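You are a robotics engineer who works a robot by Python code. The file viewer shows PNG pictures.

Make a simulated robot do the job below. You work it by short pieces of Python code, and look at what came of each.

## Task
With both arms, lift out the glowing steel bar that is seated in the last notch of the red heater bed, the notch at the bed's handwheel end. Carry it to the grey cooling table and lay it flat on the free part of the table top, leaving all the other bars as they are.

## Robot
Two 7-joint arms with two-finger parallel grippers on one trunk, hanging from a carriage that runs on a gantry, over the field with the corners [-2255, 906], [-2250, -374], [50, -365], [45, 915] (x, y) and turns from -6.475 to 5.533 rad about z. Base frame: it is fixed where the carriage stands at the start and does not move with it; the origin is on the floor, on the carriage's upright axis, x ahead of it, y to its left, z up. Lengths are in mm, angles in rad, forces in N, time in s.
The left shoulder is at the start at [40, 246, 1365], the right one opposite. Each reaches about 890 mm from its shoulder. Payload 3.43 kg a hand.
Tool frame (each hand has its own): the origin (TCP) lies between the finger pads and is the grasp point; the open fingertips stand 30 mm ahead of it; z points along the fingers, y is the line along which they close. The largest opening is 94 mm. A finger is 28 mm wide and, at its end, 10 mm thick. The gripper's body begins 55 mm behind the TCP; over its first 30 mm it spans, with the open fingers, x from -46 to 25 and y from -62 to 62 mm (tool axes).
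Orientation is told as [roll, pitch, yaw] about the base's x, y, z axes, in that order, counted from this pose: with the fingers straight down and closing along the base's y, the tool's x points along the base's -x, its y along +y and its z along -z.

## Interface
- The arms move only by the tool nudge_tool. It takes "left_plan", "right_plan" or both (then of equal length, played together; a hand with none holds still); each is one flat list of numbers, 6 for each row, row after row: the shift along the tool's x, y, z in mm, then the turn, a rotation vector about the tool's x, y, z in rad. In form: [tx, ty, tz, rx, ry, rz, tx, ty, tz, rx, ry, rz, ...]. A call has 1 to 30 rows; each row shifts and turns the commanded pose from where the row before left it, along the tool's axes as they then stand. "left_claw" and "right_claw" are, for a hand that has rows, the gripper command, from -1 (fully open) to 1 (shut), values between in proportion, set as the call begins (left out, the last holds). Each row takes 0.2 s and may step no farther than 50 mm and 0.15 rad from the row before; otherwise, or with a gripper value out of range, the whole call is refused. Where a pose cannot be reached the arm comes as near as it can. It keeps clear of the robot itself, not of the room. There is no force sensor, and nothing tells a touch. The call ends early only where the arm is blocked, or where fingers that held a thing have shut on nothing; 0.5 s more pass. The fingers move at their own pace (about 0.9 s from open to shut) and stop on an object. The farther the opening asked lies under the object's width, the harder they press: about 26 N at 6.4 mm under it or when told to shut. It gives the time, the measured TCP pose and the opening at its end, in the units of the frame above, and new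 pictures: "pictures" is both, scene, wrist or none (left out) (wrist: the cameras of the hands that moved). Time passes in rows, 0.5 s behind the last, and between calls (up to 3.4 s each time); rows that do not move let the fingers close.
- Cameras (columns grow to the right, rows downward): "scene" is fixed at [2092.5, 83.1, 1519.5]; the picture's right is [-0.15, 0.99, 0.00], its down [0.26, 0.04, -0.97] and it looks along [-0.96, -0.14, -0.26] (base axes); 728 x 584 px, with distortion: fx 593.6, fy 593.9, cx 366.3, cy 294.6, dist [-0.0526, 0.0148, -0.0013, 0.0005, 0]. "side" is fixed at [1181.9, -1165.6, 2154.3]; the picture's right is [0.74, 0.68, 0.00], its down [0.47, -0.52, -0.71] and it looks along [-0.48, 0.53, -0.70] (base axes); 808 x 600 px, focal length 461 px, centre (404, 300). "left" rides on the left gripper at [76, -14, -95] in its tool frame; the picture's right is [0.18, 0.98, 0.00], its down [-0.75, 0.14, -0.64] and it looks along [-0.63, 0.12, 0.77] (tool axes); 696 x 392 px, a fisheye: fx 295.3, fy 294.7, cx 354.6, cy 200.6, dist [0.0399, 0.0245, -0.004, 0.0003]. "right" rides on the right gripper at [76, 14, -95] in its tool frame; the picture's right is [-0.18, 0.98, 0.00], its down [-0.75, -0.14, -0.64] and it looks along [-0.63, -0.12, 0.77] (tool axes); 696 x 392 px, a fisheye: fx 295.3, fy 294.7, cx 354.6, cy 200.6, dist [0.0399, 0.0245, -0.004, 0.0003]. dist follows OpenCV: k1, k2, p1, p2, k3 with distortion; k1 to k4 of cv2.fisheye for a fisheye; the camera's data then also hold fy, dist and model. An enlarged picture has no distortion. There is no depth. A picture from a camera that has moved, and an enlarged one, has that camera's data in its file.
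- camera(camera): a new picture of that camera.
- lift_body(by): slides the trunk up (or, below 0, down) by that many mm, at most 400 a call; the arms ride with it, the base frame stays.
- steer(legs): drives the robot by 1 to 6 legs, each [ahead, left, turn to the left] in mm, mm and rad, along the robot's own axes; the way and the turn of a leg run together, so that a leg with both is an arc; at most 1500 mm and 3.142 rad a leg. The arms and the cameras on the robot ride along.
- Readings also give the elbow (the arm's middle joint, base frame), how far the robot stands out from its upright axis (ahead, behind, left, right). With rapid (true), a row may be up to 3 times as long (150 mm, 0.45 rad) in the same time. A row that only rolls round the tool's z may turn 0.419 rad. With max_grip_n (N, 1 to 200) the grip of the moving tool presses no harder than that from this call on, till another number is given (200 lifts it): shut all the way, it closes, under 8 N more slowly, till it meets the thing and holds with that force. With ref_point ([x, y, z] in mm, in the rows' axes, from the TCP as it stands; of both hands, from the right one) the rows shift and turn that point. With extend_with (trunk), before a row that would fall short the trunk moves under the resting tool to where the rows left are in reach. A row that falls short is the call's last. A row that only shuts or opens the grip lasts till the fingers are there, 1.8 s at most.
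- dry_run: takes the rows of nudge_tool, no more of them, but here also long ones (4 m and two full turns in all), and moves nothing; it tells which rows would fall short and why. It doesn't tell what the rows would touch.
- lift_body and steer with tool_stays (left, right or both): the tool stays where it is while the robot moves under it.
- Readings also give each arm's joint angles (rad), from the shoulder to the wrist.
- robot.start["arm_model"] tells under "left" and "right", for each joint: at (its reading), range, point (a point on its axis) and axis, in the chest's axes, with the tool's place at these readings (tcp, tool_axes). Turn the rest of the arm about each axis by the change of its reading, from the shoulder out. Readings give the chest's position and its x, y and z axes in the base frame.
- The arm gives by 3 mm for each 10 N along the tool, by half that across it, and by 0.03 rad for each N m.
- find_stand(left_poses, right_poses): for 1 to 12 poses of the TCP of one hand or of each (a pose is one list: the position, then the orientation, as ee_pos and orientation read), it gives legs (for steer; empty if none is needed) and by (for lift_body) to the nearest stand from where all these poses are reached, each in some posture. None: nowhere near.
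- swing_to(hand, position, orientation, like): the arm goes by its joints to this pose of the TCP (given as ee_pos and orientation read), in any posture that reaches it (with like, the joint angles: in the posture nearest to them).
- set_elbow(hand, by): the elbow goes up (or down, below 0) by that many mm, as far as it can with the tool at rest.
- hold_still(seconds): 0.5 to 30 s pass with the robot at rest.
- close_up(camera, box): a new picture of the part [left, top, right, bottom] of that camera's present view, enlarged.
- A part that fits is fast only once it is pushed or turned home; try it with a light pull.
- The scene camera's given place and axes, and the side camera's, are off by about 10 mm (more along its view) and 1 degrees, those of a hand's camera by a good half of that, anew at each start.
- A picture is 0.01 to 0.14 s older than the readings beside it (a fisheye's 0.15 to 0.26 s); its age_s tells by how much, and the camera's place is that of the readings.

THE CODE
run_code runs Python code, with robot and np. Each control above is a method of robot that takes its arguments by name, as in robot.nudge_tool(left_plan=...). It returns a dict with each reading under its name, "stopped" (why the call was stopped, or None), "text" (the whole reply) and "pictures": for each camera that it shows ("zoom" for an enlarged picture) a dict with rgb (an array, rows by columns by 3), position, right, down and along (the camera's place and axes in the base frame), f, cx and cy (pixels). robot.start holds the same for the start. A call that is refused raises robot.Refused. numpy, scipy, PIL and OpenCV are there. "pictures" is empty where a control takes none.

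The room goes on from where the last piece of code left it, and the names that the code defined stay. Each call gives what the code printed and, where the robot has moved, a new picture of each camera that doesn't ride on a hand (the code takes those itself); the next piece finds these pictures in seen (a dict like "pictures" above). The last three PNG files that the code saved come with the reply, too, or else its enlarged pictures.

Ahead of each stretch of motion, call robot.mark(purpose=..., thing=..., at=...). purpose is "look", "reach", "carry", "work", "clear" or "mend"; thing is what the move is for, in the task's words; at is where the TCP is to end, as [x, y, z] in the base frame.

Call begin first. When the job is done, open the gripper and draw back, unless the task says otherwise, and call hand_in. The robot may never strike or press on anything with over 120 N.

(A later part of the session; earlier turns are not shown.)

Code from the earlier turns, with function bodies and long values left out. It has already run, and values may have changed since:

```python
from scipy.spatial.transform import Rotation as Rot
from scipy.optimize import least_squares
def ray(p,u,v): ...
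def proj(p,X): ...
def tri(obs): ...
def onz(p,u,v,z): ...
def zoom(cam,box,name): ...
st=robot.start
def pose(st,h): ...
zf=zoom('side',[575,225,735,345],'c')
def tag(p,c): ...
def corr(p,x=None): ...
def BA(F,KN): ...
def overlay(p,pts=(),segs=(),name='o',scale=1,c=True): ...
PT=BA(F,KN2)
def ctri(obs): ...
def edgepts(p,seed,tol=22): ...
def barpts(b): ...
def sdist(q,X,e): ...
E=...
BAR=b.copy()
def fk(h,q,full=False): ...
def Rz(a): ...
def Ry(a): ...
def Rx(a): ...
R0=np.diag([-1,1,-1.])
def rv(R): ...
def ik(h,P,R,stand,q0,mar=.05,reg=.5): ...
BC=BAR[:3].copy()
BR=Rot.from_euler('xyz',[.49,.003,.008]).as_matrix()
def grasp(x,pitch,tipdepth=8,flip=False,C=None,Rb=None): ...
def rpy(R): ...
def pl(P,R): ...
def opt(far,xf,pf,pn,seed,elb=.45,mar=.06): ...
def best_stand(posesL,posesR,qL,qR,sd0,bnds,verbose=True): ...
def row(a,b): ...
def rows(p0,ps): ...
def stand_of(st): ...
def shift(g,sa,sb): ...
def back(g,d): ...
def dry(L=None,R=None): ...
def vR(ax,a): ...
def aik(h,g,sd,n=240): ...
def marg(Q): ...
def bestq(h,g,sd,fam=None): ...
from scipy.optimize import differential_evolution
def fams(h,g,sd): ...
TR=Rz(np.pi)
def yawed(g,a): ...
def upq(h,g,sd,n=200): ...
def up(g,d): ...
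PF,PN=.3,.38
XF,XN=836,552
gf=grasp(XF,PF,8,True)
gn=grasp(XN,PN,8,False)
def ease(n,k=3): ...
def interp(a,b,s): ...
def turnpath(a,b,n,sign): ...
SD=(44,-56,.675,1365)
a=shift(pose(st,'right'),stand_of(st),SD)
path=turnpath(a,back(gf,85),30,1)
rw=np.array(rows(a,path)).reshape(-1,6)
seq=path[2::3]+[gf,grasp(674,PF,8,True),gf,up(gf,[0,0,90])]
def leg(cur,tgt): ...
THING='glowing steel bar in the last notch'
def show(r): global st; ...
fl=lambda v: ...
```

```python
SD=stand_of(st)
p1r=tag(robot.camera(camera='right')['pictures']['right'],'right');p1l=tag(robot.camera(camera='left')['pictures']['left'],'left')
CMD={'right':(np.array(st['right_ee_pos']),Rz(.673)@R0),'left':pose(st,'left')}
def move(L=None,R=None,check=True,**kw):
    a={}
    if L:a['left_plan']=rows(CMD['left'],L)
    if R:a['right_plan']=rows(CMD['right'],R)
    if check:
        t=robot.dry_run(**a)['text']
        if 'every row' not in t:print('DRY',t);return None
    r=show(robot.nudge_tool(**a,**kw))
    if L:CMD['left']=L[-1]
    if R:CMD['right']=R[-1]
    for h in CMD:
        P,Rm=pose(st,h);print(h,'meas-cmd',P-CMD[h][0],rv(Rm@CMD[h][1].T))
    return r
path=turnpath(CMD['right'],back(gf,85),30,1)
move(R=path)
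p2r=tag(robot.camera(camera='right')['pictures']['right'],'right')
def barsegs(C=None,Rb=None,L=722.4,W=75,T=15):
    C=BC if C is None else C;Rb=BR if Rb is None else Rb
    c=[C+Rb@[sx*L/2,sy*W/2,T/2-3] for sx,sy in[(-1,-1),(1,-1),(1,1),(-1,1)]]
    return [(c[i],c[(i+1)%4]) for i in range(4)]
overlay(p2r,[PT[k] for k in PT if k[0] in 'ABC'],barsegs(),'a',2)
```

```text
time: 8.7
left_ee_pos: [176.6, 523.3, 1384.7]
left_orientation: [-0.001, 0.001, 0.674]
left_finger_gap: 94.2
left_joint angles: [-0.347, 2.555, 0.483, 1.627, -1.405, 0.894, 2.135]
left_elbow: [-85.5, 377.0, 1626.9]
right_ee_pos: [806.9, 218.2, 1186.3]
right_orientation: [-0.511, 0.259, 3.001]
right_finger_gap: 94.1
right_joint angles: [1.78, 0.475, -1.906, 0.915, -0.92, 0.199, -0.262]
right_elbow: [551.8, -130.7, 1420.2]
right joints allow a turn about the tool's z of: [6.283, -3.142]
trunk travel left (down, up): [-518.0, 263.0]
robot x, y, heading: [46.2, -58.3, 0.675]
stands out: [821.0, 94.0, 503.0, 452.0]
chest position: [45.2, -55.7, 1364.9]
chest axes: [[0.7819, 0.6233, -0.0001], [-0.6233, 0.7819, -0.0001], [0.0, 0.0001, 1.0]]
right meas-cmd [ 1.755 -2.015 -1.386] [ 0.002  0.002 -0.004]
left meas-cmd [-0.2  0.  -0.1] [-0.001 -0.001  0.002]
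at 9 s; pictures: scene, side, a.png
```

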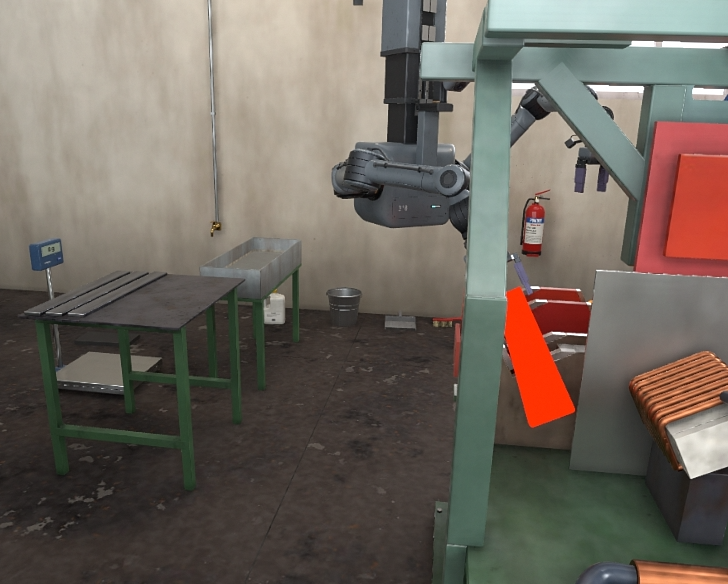

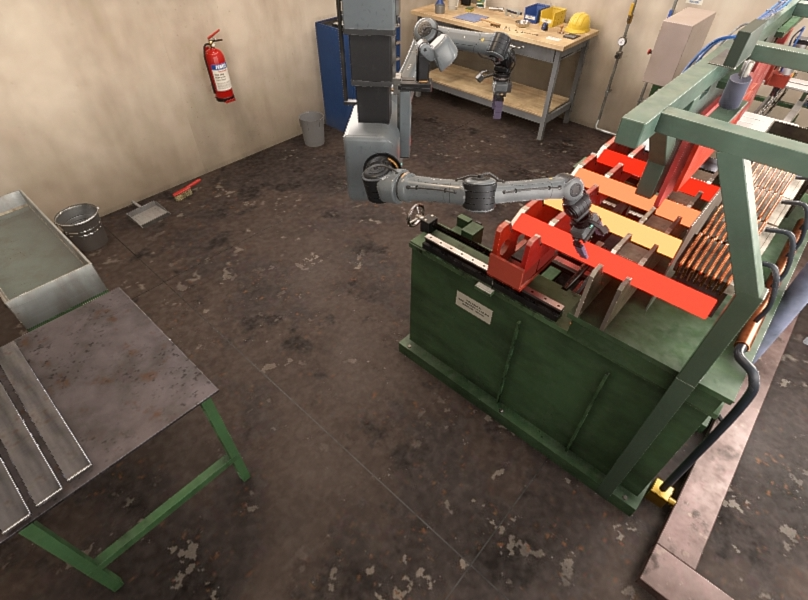

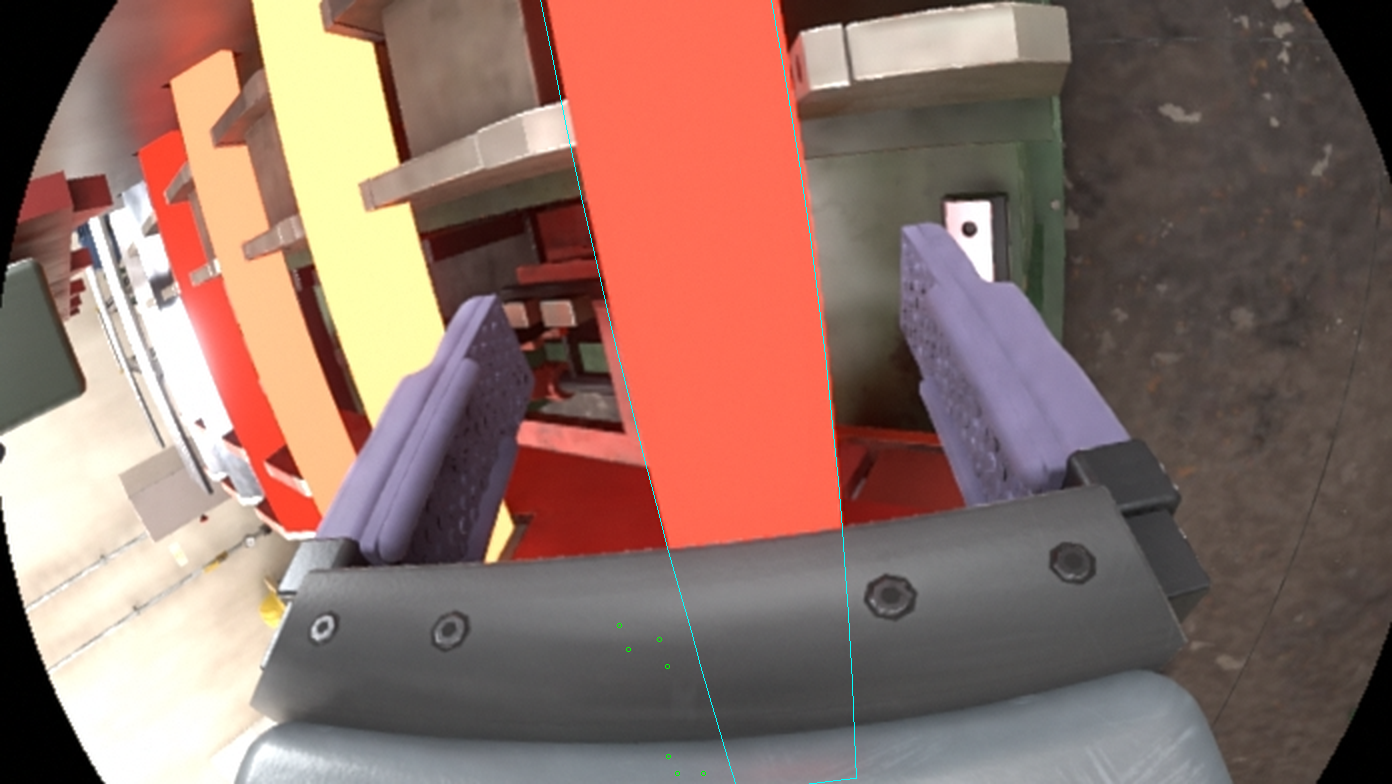

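```python
SD=stand_of(st)
pre=back(gn,115);m,ql=upq('left',pre,SD);print(m,ql,pre[0])
q0=np.array(st['left_joint angles'])
def world(sd,p):return (Rz(sd[2])@np.array(p).T).T+[sd[0],sd[1],sd[3]]
A_,B_=np.array(st['left_ee_pos']),pre[0]
for s in np.linspace(0,1,11):
    P,R,pts,ax=fk('left',q0+(ql-q0)*s,True);Pw=world(SD,P)
    t=np.clip((Pw-A_)@(B_-A_)/((B_-A_)@(B_-A_)),0,1)
    print(round(s,1),Pw.round(),world(SD,pts[3]).round(),round(np.linalg.norm(Pw-A_-t*(B_-A_))))
for u,v in [(812,88),(806,30),(850,80),(845,25)]:print(onz(corr(p2r),u/2,v/2,1118))
print(ctri([(p2r,845/2,25/2),(zf,141,208)]),ctri([(p2r,850/2,80/2),(zf,121,200)]))
```

```text
0.1923406175436408 [ 2.163 -0.209 -1.998  1.548 -1.26   0.025  2.53 ] [ 502.237  206.123 1210.47 ]
0.0 [ 176.  523. 1384.] [ -89.  377. 1628.] 1
0.1 [  75.  594. 1378.] [-194.  392. 1587.] 124
0.2 [  17.  624. 1316.] [-262.  408. 1509.] 201
0.3 [  32.  622. 1231.] [-278.  431. 1418.] 233
0.4 [ 113.  588. 1164.] [-242.  458. 1337.] 239
0.5 [ 228.  522. 1136.] [-163.  482. 1290.] 222
0.6 [ 338.  429. 1143.] [ -60.  493. 1287.] 167
0.7 [ 415.  329. 1165.] [  43.  478. 1328.] 99
0.8 [ 458.  245. 1180.] [ 127.  433. 1397.] 50
0.9 [ 481.  203. 1188.] [ 180.  357. 1473.] 31
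1.0 [ 502.  206. 1211.] [ 201.  258. 1536.] 0
[ 862.535  212.26  1118.   ]
[ 878.213  211.309 1118.   ]
[ 862.97  201.59 1118.  ]
[ 877.401  200.643 1118.   ]
(array([ 877.443,  200.054, 1121.293]), [0.7, 0.7]) (array([ 863.144,  201.275, 1119.576]), [0.4, 0.4])
at 9 s; pictures: none, as the robot has not moved
```

```python
pre=back(gn,130);m,ql=upq('left',pre,SD);print(m,ql,pre[0])
robot.mark(purpose='reach',thing=THING,at=fl(gn[0]))
try:
    show(robot.swing_to(hand='left',position=fl(pre[0]),orientation=fl(rpy(pre[1])),like=fl(ql)))
    CMD['left']=pre
    P,Rm=pose(st,'left');print(P-pre[0],rv(Rm@pre[1].T))
    p2l=tag(robot.camera(camera='left')['pictures']['left'],'left')
    overlay(p2l,[PT[k] for k in PT if k[0] in 'ABC'],barsegs(),'a',2)
except robot.Refused as e:print('refused',e)
```

```text
0.19161768844221116 [ 2.192 -0.207 -1.977  1.568 -1.274  0.047  2.544] [ 496.763  199.524 1222.778]
time: 15.3
left_ee_pos: [498.0, 199.6, 1222.2]
left_orientation: [0.522, -0.328, -0.182]
left_finger_gap: 94.2
left_joint angles: [2.199, -0.206, -1.984, 1.571, -1.265, 0.052, 2.541]
left_elbow: [193.4, 252.7, 1546.4]
right_ee_pos: [806.8, 218.5, 1186.8]
right_orientation: [-0.511, 0.261, 3.003]
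right_finger_gap: 94.1
right_joint angles: [1.782, 0.475, -1.906, 0.916, -0.92, 0.197, -0.262]
right_elbow: [551.8, -130.7, 1420.2]
trunk travel left (down, up): [-518.0, 263.0]
robot x, y, heading: [46.2, -58.3, 0.675]
stands out: [821.0, 94.0, 314.0, 452.0]
chest position: [46.2, -56.5, 1364.4]
chest axes: [[0.7819, 0.6234, 0.0001], [-0.6234, 0.7819, 0.0], [0.0, -0.0001, 1.0]]
[ 1.237  0.076 -0.578] [ 0.002  0.002 -0.004]
at 15 s; pictures: scene, side, a.png
```

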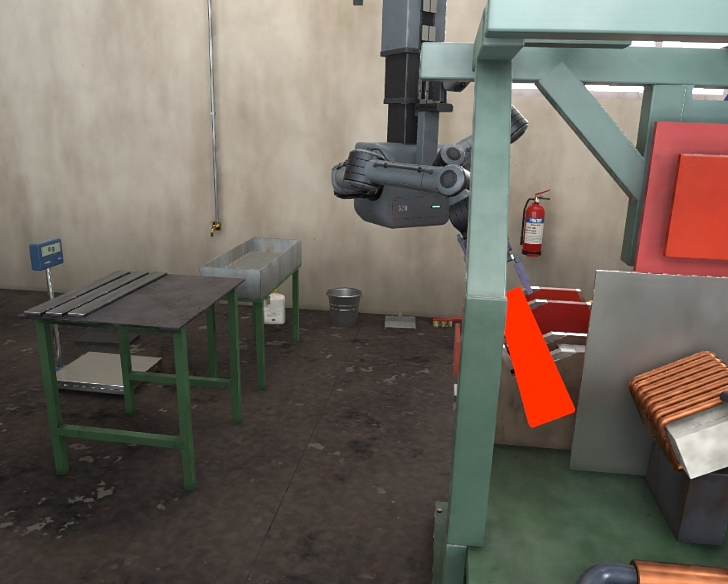

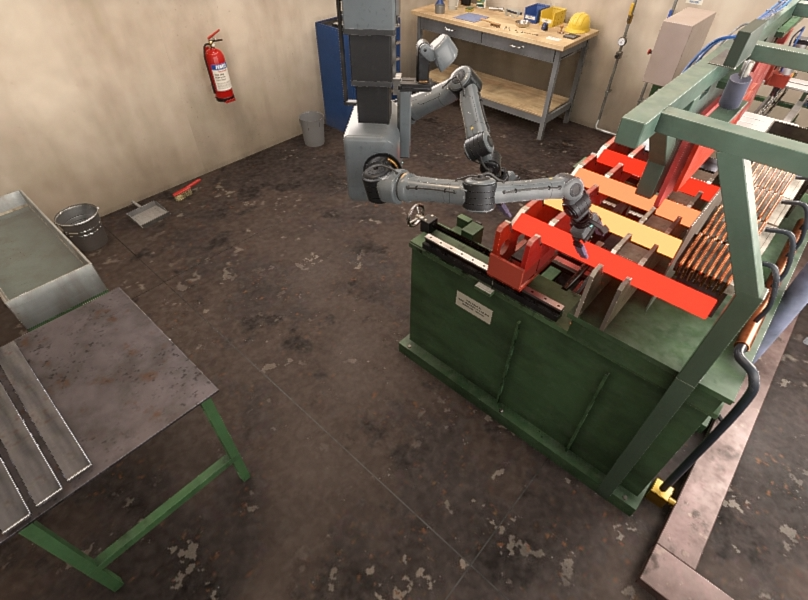

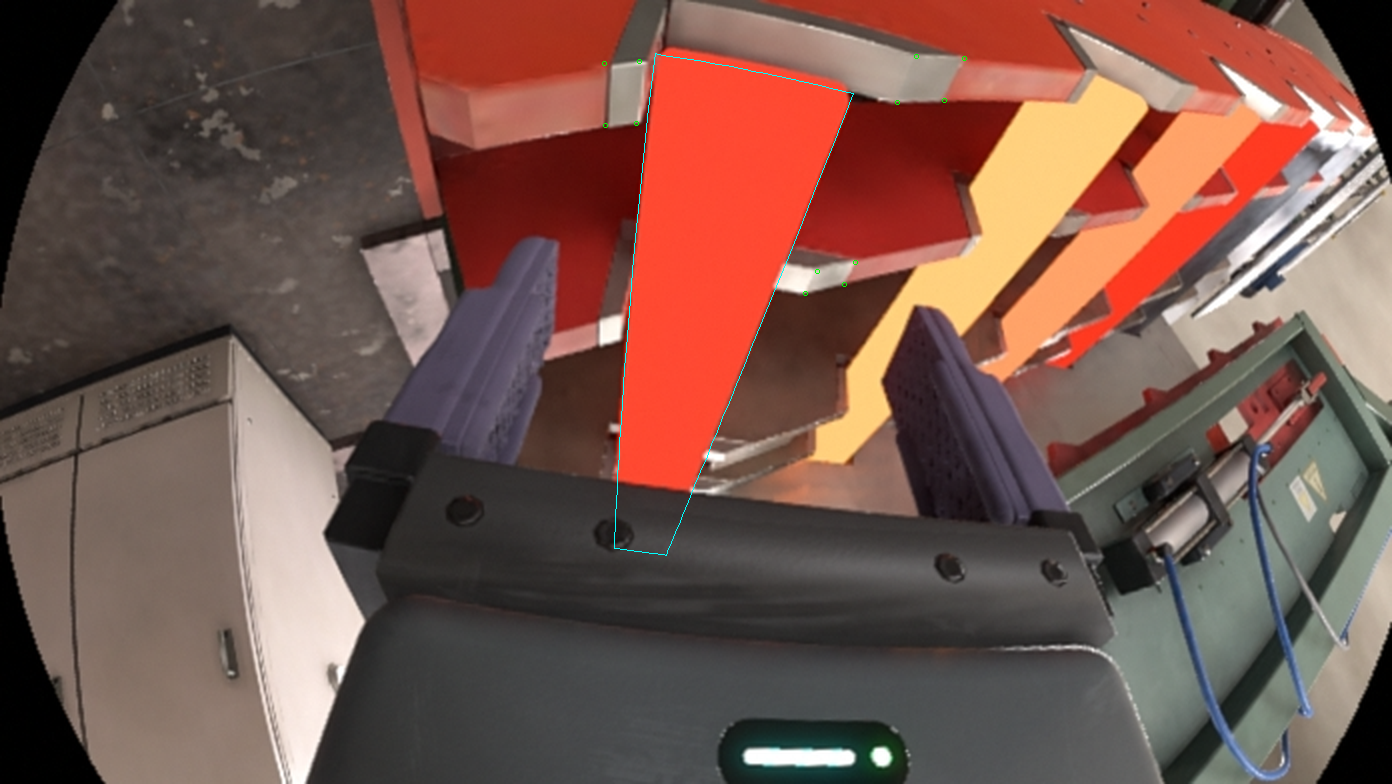

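```python
zl2=tag(zoom('left',[270,10,480,220],'a'),'left');zr2=tag(zoom('right',[230,0,490,260],'b'),'right')
E2=E+[(corr(zl2),edgepts(zl2,(330,300),28)[::4]),(corr(zr2),edgepts(zr2,(330,300),24)[::4])]
b=BAR.copy()
for fs,th in [(4,12),(1.5,5),(1,4)]:
    EE=[(q,e[np.abs(sdist(q,barpts(b),e)+1)<th*max(1,q['f']/2500)]) for q,e in E2]
    s=least_squares(lambda b:np.concatenate([sdist(q,barpts(b),e)+1 for q,e in EE]),b,loss='soft_l1',f_scale=fs,x_scale=[1,1,1,.01,.003,.003,1,1,1,1]);b=s.x
    print(b,[len(e) for q,e in EE],[round(float(np.abs(sdist(q,barpts(b),e)+1).mean()),2) for q,e in EE])
BAR2=b.copy()
SD=stand_of(st);DR=162;d=142
def both(C,Rb):return grasp(BC[0]-d,PN,8,False,C,Rb),grasp(BC[0]+d,PF,8,True,C,Rb)
C1=BC-BR[:,0]*DR
SDT=(-200,-362,-1.545,1200);TC=np.array([-322,-1005,784.])
seq=[(gn,gf),(gn,grasp(XF-DR,PF,8,True)),both(C1,BR),both(C1+[0,0,90],BR)]
car=shift((TC+[0,60,40],TR),SDT,SD);print(car[0],Rot.from_matrix(car[1]).as_euler('xyz'))
for s in (.25,.5,.75,1):seq.append(both(*interp((C1+[0,0,90],BR),car,s)))
seq.append(both(*shift((TC,TR),SDT,SD)))
print(robot.dry_run(left_plan=rows(CMD['left'],[s[0] for s in seq]),right_plan=rows(CMD['right'],[s[1] for s in seq]))['text'])
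for s in seq:print(round(upq('left',s[0],SD)[0],2),round(upq('right',s[1],SD)[0],2))
```

```text
[ 857.875  268.333 1097.909    0.487    0.004    0.009  726.373   75.279
   14.253    6.091] [301, 232, 313, 352, 174, 132, 359, 357] [1.44, 0.88, 1.57, 1.44, 1.24, 1.4, 1.55, 2.58]
[ 856.309  268.492 1097.455    0.488    0.006    0.01   722.933   75.451
   15.073    5.922] [294, 226, 302, 330, 171, 119, 335, 351] [0.75, 0.59, 0.79, 0.75, 0.83, 0.72, 1.57, 2.31]
[ 856.141  268.455 1097.446    0.489    0.006    0.011  722.608   75.535
   14.996    5.739] [293, 225, 298, 325, 170, 115, 283, 336] [0.6, 0.58, 0.64, 0.58, 0.84, 0.59, 1.02, 2.18]
[584.841 197.742 988.4  ] [ 0.     0.    -0.924]
every row is in reach
0.22 0.22
0.22 0.62
0.22 0.22
0.22 0.23
0.42 0.49
0.54 0.4
0.59 0.31
0.59 0.25
0.33 0.24
at 15 s; pictures: scene, side, a.png, b.png
```

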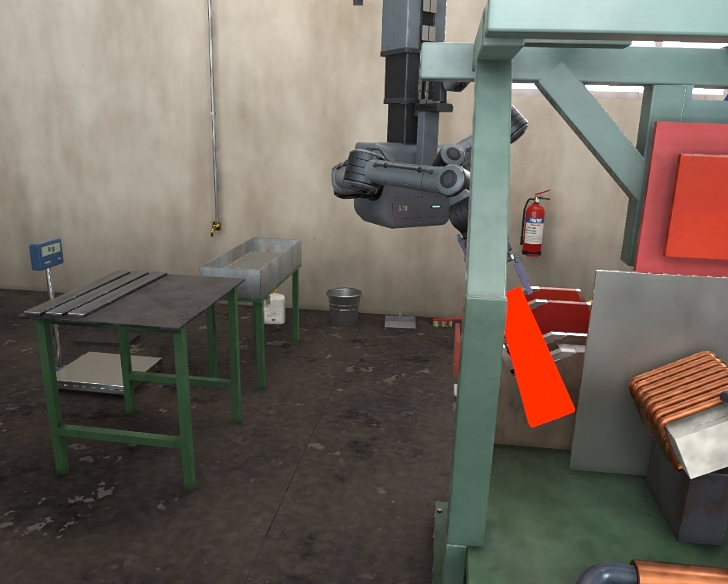

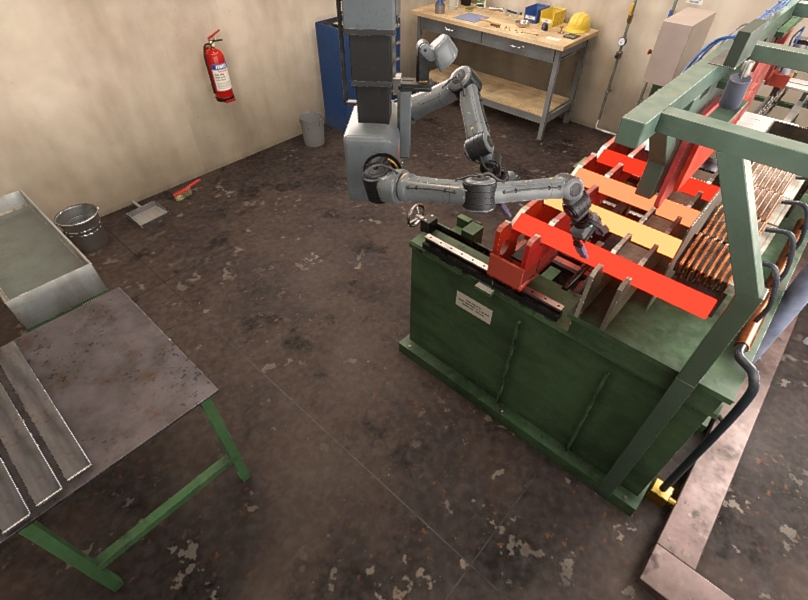

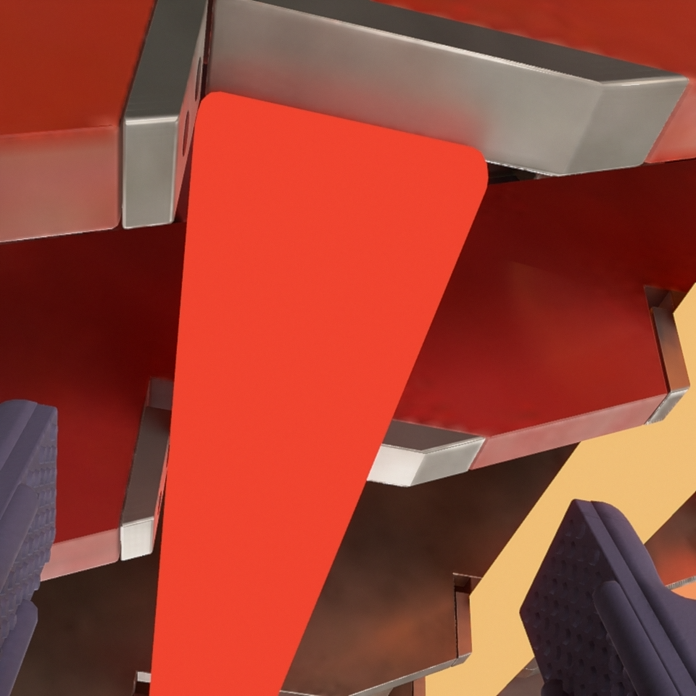

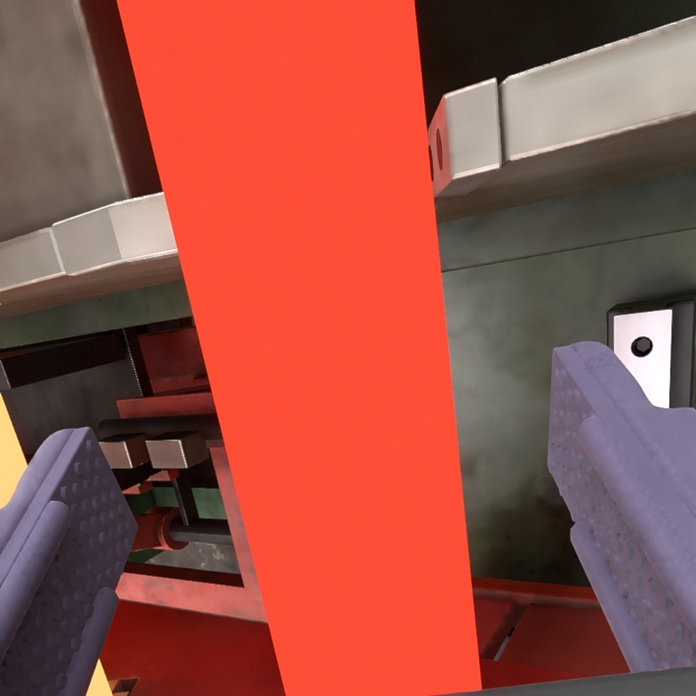

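```python
BC=np.array([856.2,268.3,1097.6]);BR=Rot.from_euler('xyz',[.489,.003,.008]).as_matrix()
TL,TRD=9.5,10.5
for h in CMD:CMD[h]=(pose(st,h)[0],CMD[h][1])
gn=grasp(XN,PN,TL,False);gf=grasp(XF,PF,13,True)
def line(a,b,n,k=2):return [interp(a,b,s) for s in ease(n,k)]
robot.mark(purpose='reach',thing=THING,at=fl(gf[0]))
move(L=line(CMD['left'],gn,8),R=line(CMD['right'],gf,8))
def wrists(C=None,Rb=None):
    global wl,wr
    wl=tag(robot.camera(camera='left')['pictures']['left'],'left');wr=tag(robot.camera(camera='right')['pictures']['right'],'right')
    overlay(wl,[],barsegs(C,Rb),'a',2);overlay(wr,[],barsegs(C,Rb),'b',2)
wrists();zz=zoom('side',[470,170,650,305],'c')
```

```text
time: 17.4
left_ee_pos: [542.4, 256.4, 1114.8]
left_orientation: [0.522, -0.328, -0.182]
left_finger_gap: 94.2
left_joint angles: [1.899, -0.209, -2.105, 1.326, -1.166, -0.147, 2.354]
left_elbow: [231.1, 279.4, 1452.3]
right_ee_pos: [829.1, 262.3, 1113.1]
right_orientation: [-0.513, 0.259, 3.003]
right_finger_gap: 94.1
right_joint angles: [1.585, 0.145, -2.082, 0.328, -0.766, 0.461, -0.304]
right_elbow: [508.7, -28.9, 1354.2]
left joints allow a turn about the tool's z of: [5.585, -0.873]
right joints allow a turn about the tool's z of: [3.316, -3.142]
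trunk travel left (down, up): [-518.0, 263.0]
robot x, y, heading: [46.2, -58.3, 0.675]
stands out: [867.0, 94.0, 314.0, 350.0]
chest position: [46.1, -56.5, 1364.5]
chest axes: [[0.7819, 0.6234, 0.0], [-0.6234, 0.7819, 0.0], [0.0, 0.0, 1.0]]
right meas-cmd [-2.157  1.556  1.6  ] [ 0.005  0.001 -0.001]
left meas-cmd [-2.396 -0.784  0.057] [ 0.003  0.002 -0.004]
at 17 s; pictures: scene, side, a.png, b.png, c.png
```

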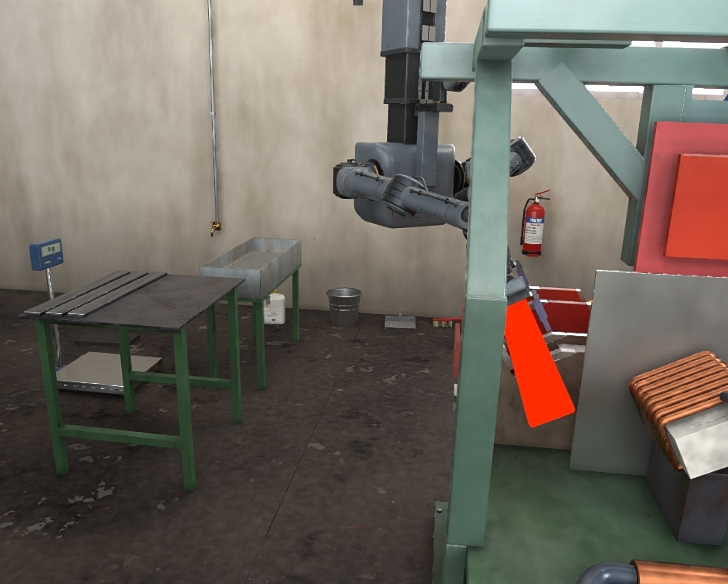

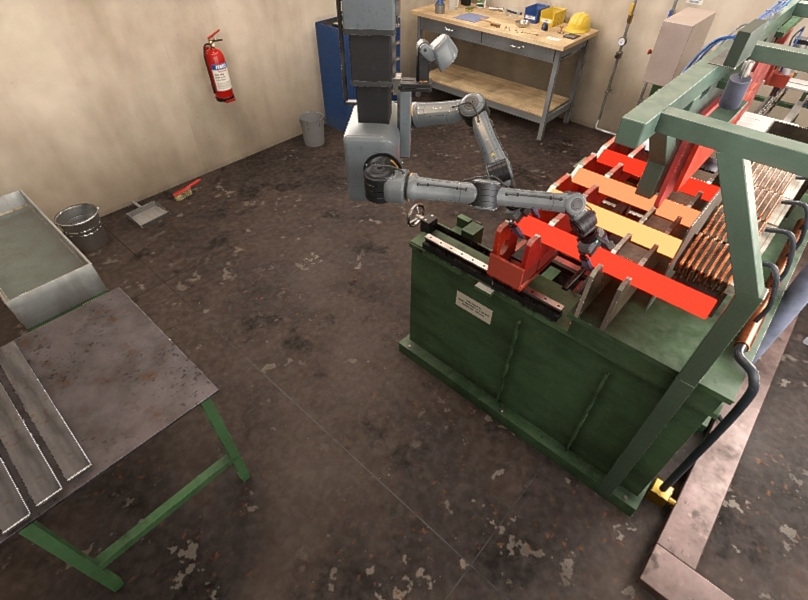

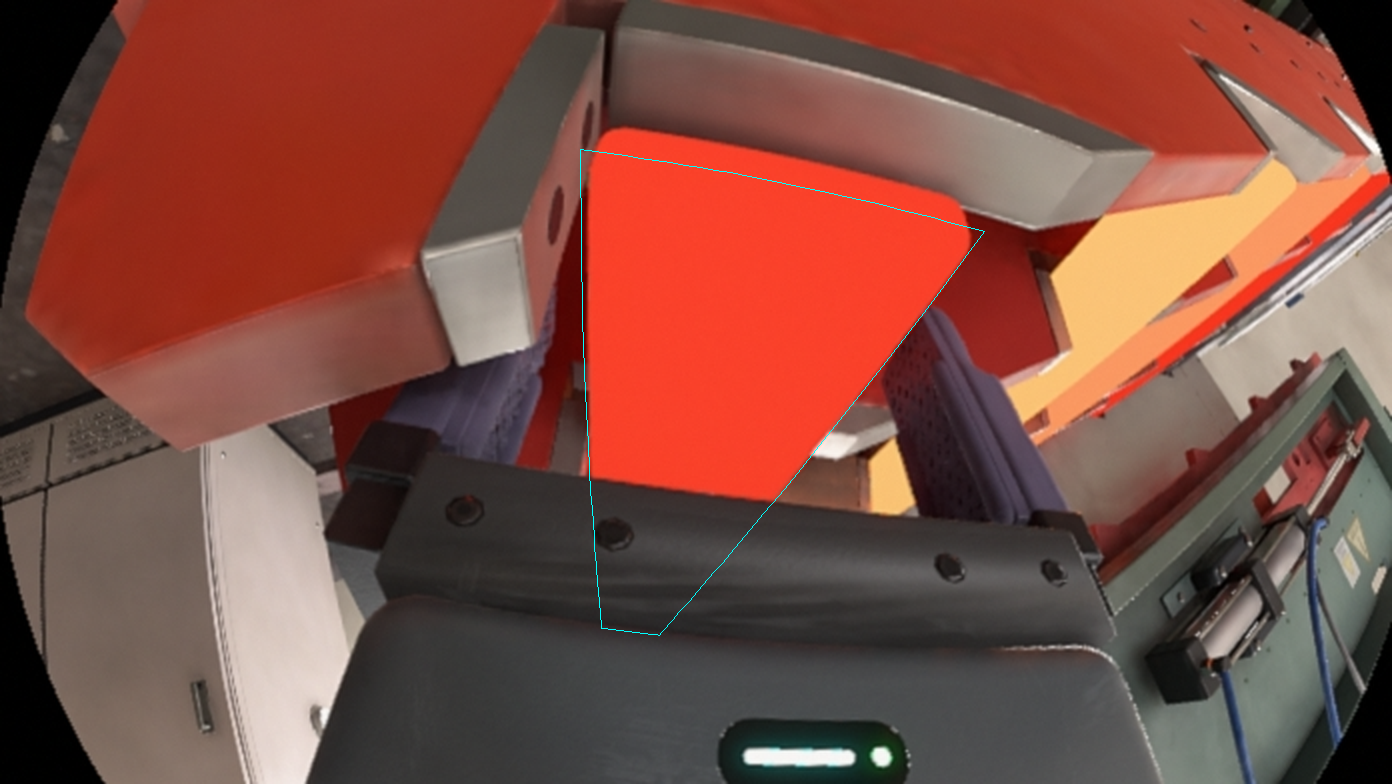

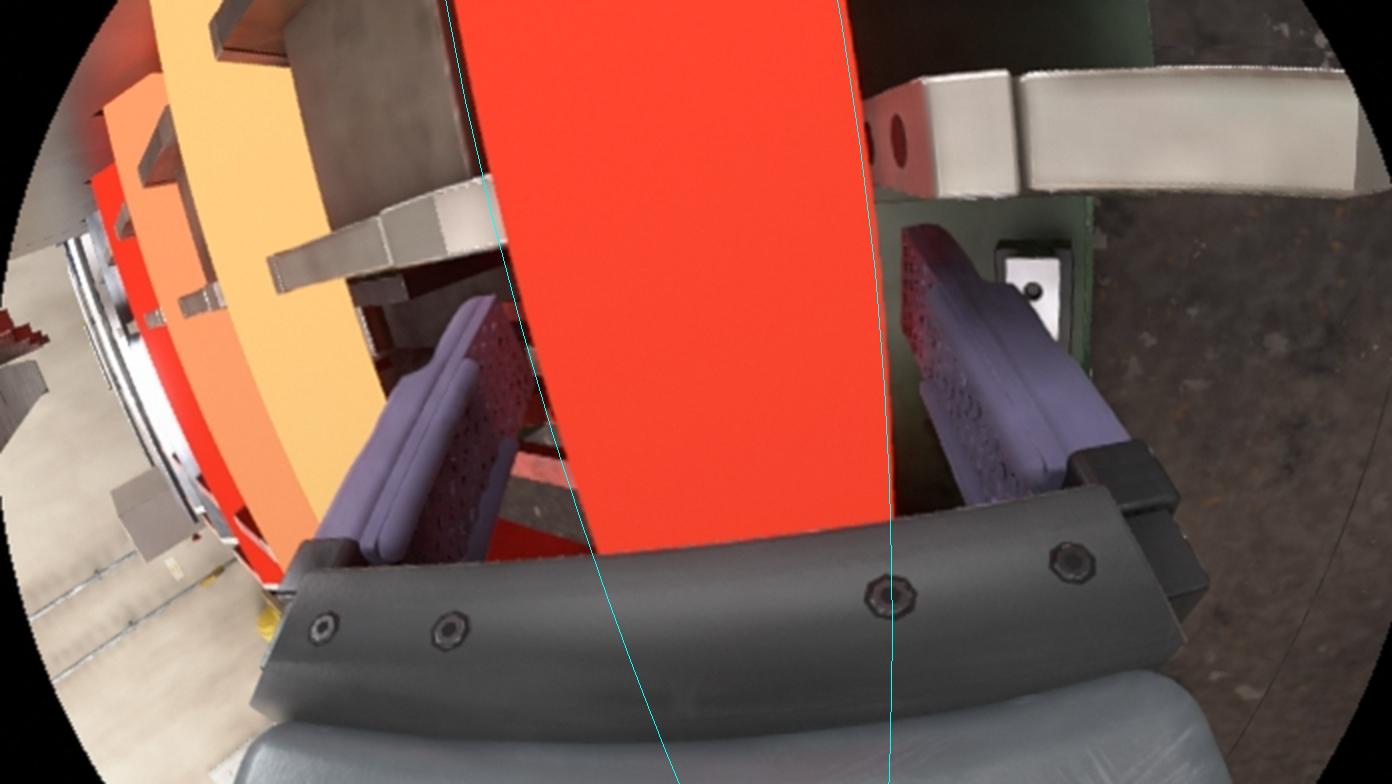

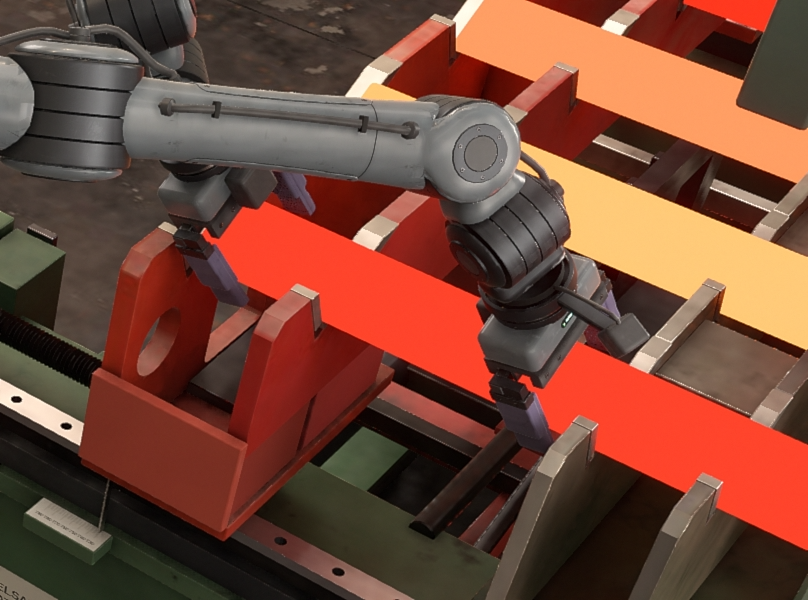

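```python
for h in CMD:CMD[h]=(pose(st,h)[0],CMD[h][1])
robot.mark(purpose='reach',thing=THING,at=fl(CMD['left'][0]))
move(L=[CMD['left']],left_claw=1,max_grip_n=3,check=False)
robot.mark(purpose='reach',thing=THING,at=fl(CMD['right'][0]))
g=up(CMD['right'],-BR[:,1]*2.8)
move(R=[g,g,g],right_claw=1,max_grip_n=200,check=False)
wrists()
```

```text
time: 20.0
left_ee_pos: [543.0, 258.1, 1115.4]
left_orientation: [0.525, -0.329, -0.181]
left_finger_gap: 74.8
left_joint angles: [1.899, -0.211, -2.107, 1.325, -1.168, -0.148, 2.356]
left_elbow: [228.2, 282.5, 1456.2]
right_ee_pos: [829.0, 262.6, 1113.0]
right_orientation: [-0.513, 0.261, 3.003]
right_finger_gap: 94.1
right_joint angles: [1.585, 0.145, -2.08, 0.332, -0.768, 0.457, -0.305]
right_elbow: [507.7, -29.1, 1354.6]
left joints allow a turn about the tool's z of: [5.585, -0.873]
trunk travel left (down, up): [-518.0, 263.0]
robot x, y, heading: [46.2, -58.3, 0.675]
stands out: [867.0, 94.0, 315.0, 349.0]
chest position: [46.1, -56.2, 1364.5]
chest axes: [[0.7819, 0.6234, 0.0002], [-0.6234, 0.7819, 0.0003], [0.0, -0.0003, 1.0]]
right meas-cmd [-0.1  0.3 -0.1] [ 0.005 -0.001 -0.001]
left meas-cmd [0.6 1.7 0.6] [ 0.005  0.001 -0.002]
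time: 21.4
left_ee_pos: [543.3, 258.1, 1115.2]
left_orientation: [0.525, -0.327, -0.18]
left_finger_gap: 74.8
left_joint angles: [1.897, -0.211, -2.107, 1.325, -1.169, -0.147, 2.356]
left_elbow: [228.2, 282.5, 1456.2]
right_ee_pos: [828.8, 260.6, 1113.9]
right_orientation: [-0.507, 0.263, 3.002]
right_finger_gap: 74.9
right_joint angles: [1.592, 0.166, -2.051, 0.365, -0.785, 0.422, -0.323]
right_elbow: [510.1, -37.0, 1357.2]
right joints allow a turn about the tool's z of: [3.316, -3.142]
trunk travel left (down, up): [-518.0, 263.0]
robot x, y, heading: [46.2, -58.3, 0.675]
stands out: [860.0, 94.0, 314.0, 351.0]
chest position: [46.5, -56.1, 1364.5]
chest axes: [[0.782, 0.6233, 0.0006], [-0.6233, 0.782, 0.0001], [-0.0004, -0.0004, 1.0]]
right meas-cmd [-0.316  0.772  2.115] [-0.001 -0.002 -0.004]
left meas-cmd [0.9 1.7 0.4] [ 0.006  0.003 -0.001]
at 21 s; pictures: scene, side, a.png, b.png
```

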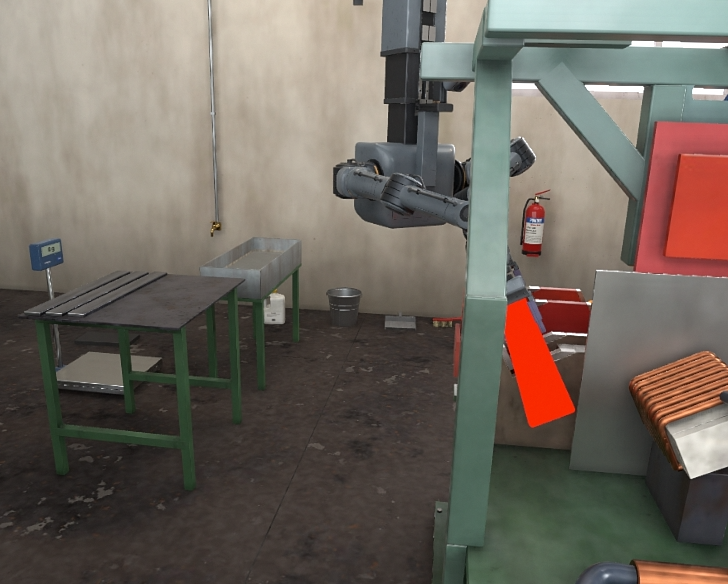

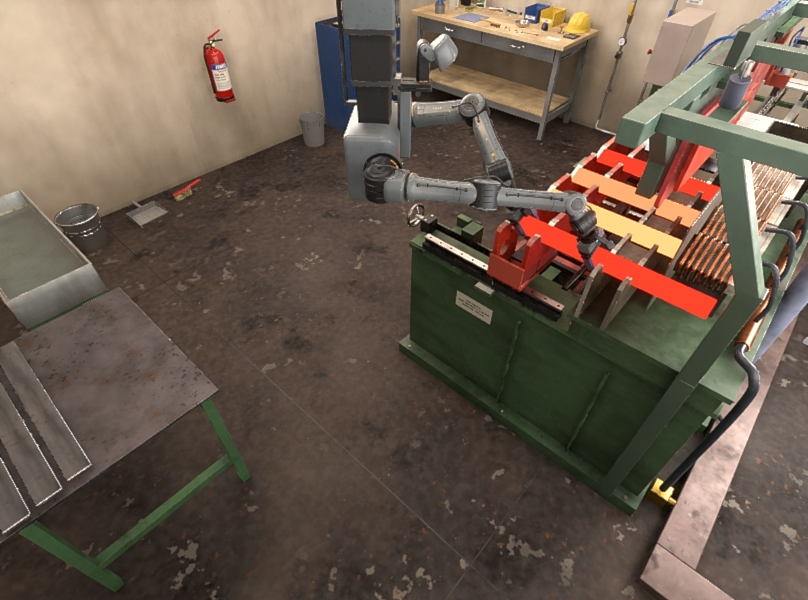

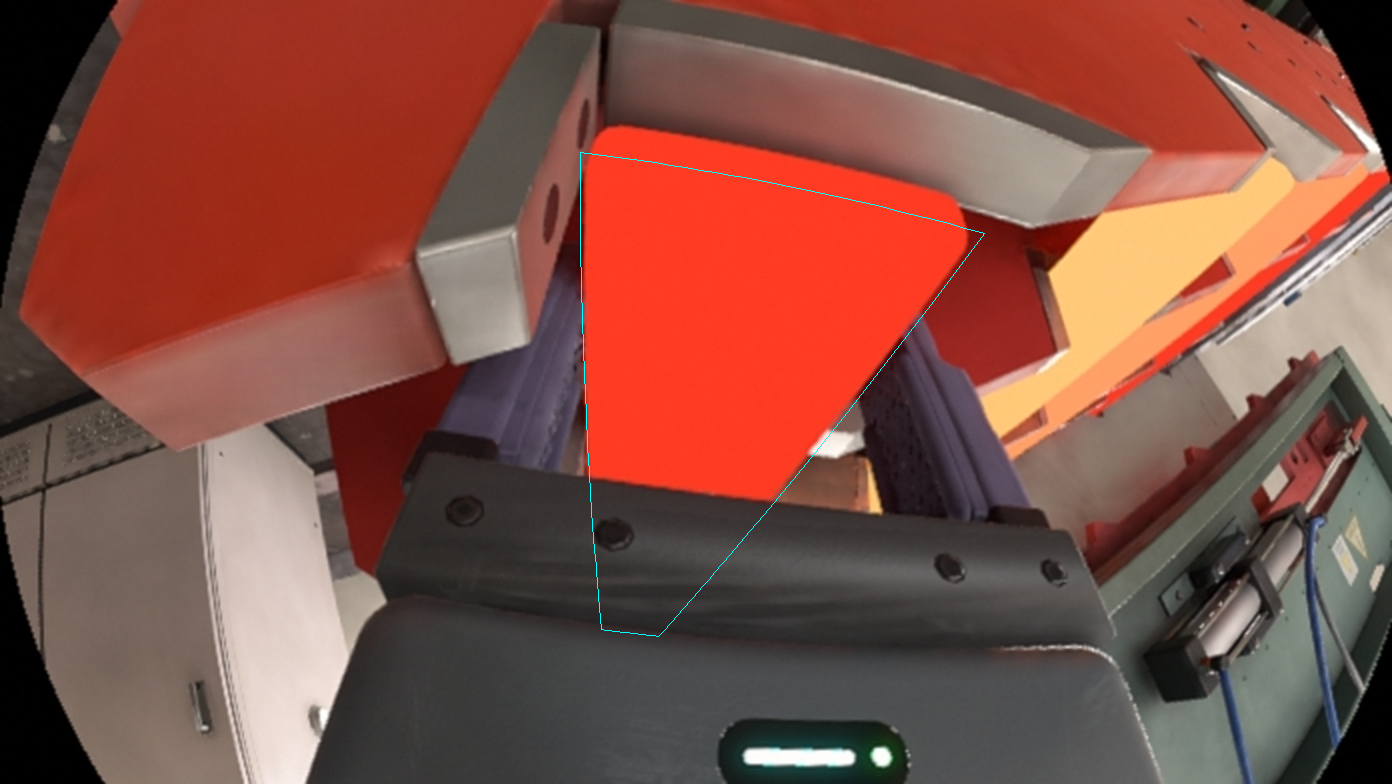

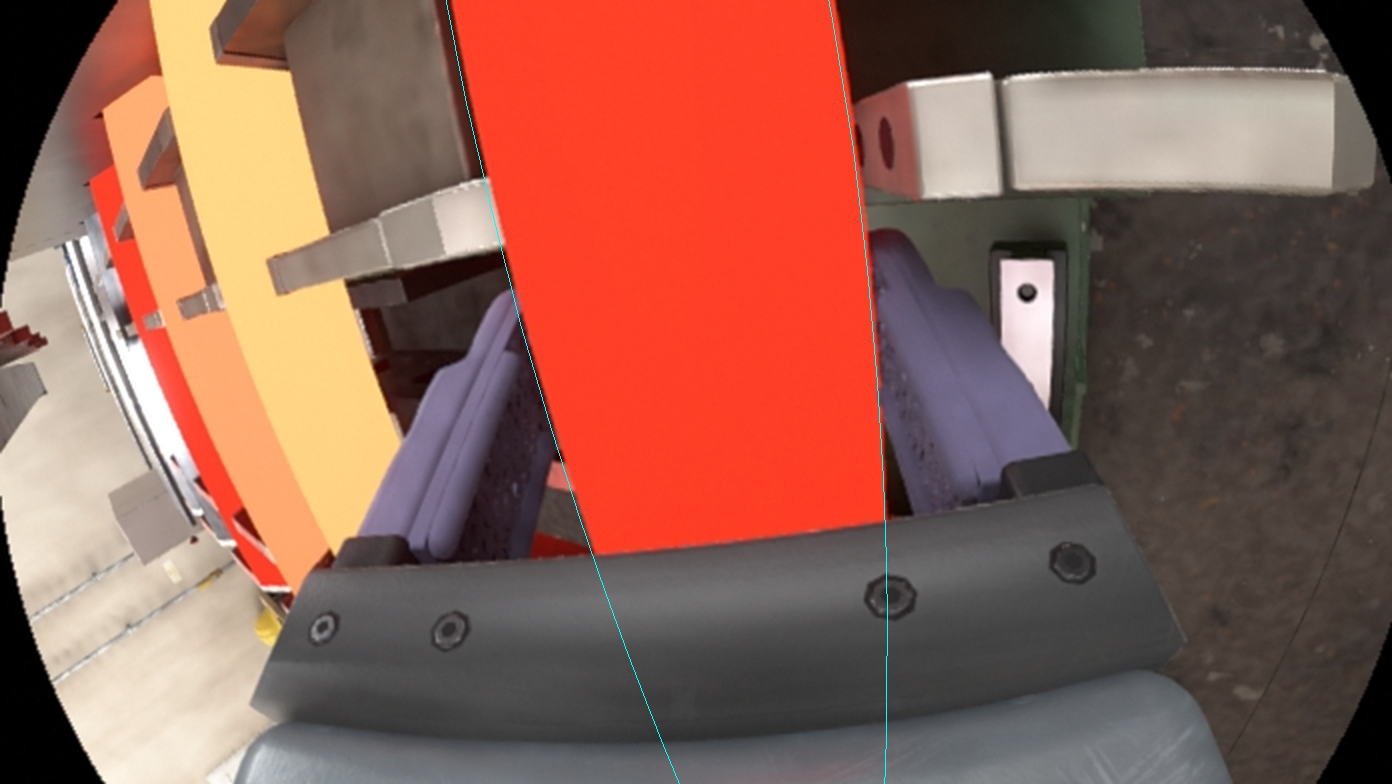

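```python
gR0=CMD['right'];mR0=pose(st,'right');mL0=pose(st,'left')
robot.mark(purpose='work',thing=THING,at=fl(gR0[0]-BR[:,0]*162+[0,0,5]))
path=[up(gR0,-BR[:,0]*45*s+[0,0,5*min(1,(i+1)/2)]) for i,s in enumerate(ease(6,2))]
move(R=path)
dx=(mR0[0]-pose(st,'right')[0])@BR[:,0];print(dx)
wrists(BC-BR[:,0]*dx);zz=tag(zoom('side',[470,170,730,365],'c'),'side');overlay(zz,[],barsegs(BC-BR[:,0]*dx),'c')
```

```text
time: 23.1
left_ee_pos: [544.8, 257.6, 1116.3]
left_orientation: [0.524, -0.331, -0.182]
left_finger_gap: 74.7
left_joint angles: [1.897, -0.211, -2.107, 1.323, -1.168, -0.147, 2.356]
left_elbow: [228.2, 282.5, 1456.2]
right_ee_pos: [794.4, 258.2, 1118.2]
right_orientation: [-0.51, 0.282, 2.988]
right_finger_gap: 75.0
right_joint angles: [1.639, 0.368, -1.881, 0.815, -0.833, 0.106, -0.26]
right_elbow: [543.9, -95.0, 1377.1]
right joints allow a turn about the tool's z of: [6.283, -3.142]
trunk travel left (down, up): [-518.0, 263.0]
robot x, y, heading: [46.2, -58.4, 0.675]
stands out: [833.0, 94.0, 313.0, 418.0]
chest position: [46.3, -56.0, 1365.2]
chest axes: [[0.782, 0.6232, 0.002], [-0.6232, 0.782, -0.0011], [-0.0022, -0.0004, 1.0]]
right meas-cmd [10.283 -1.268  1.28 ] [-0.001 -0.021 -0.017]
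left meas-cmd [2.4 1.2 1.5] [ 0.004 -0.001 -0.003]
34.43084410039222
at 23 s; pictures: scene, side, a.png, b.png, c.png
```

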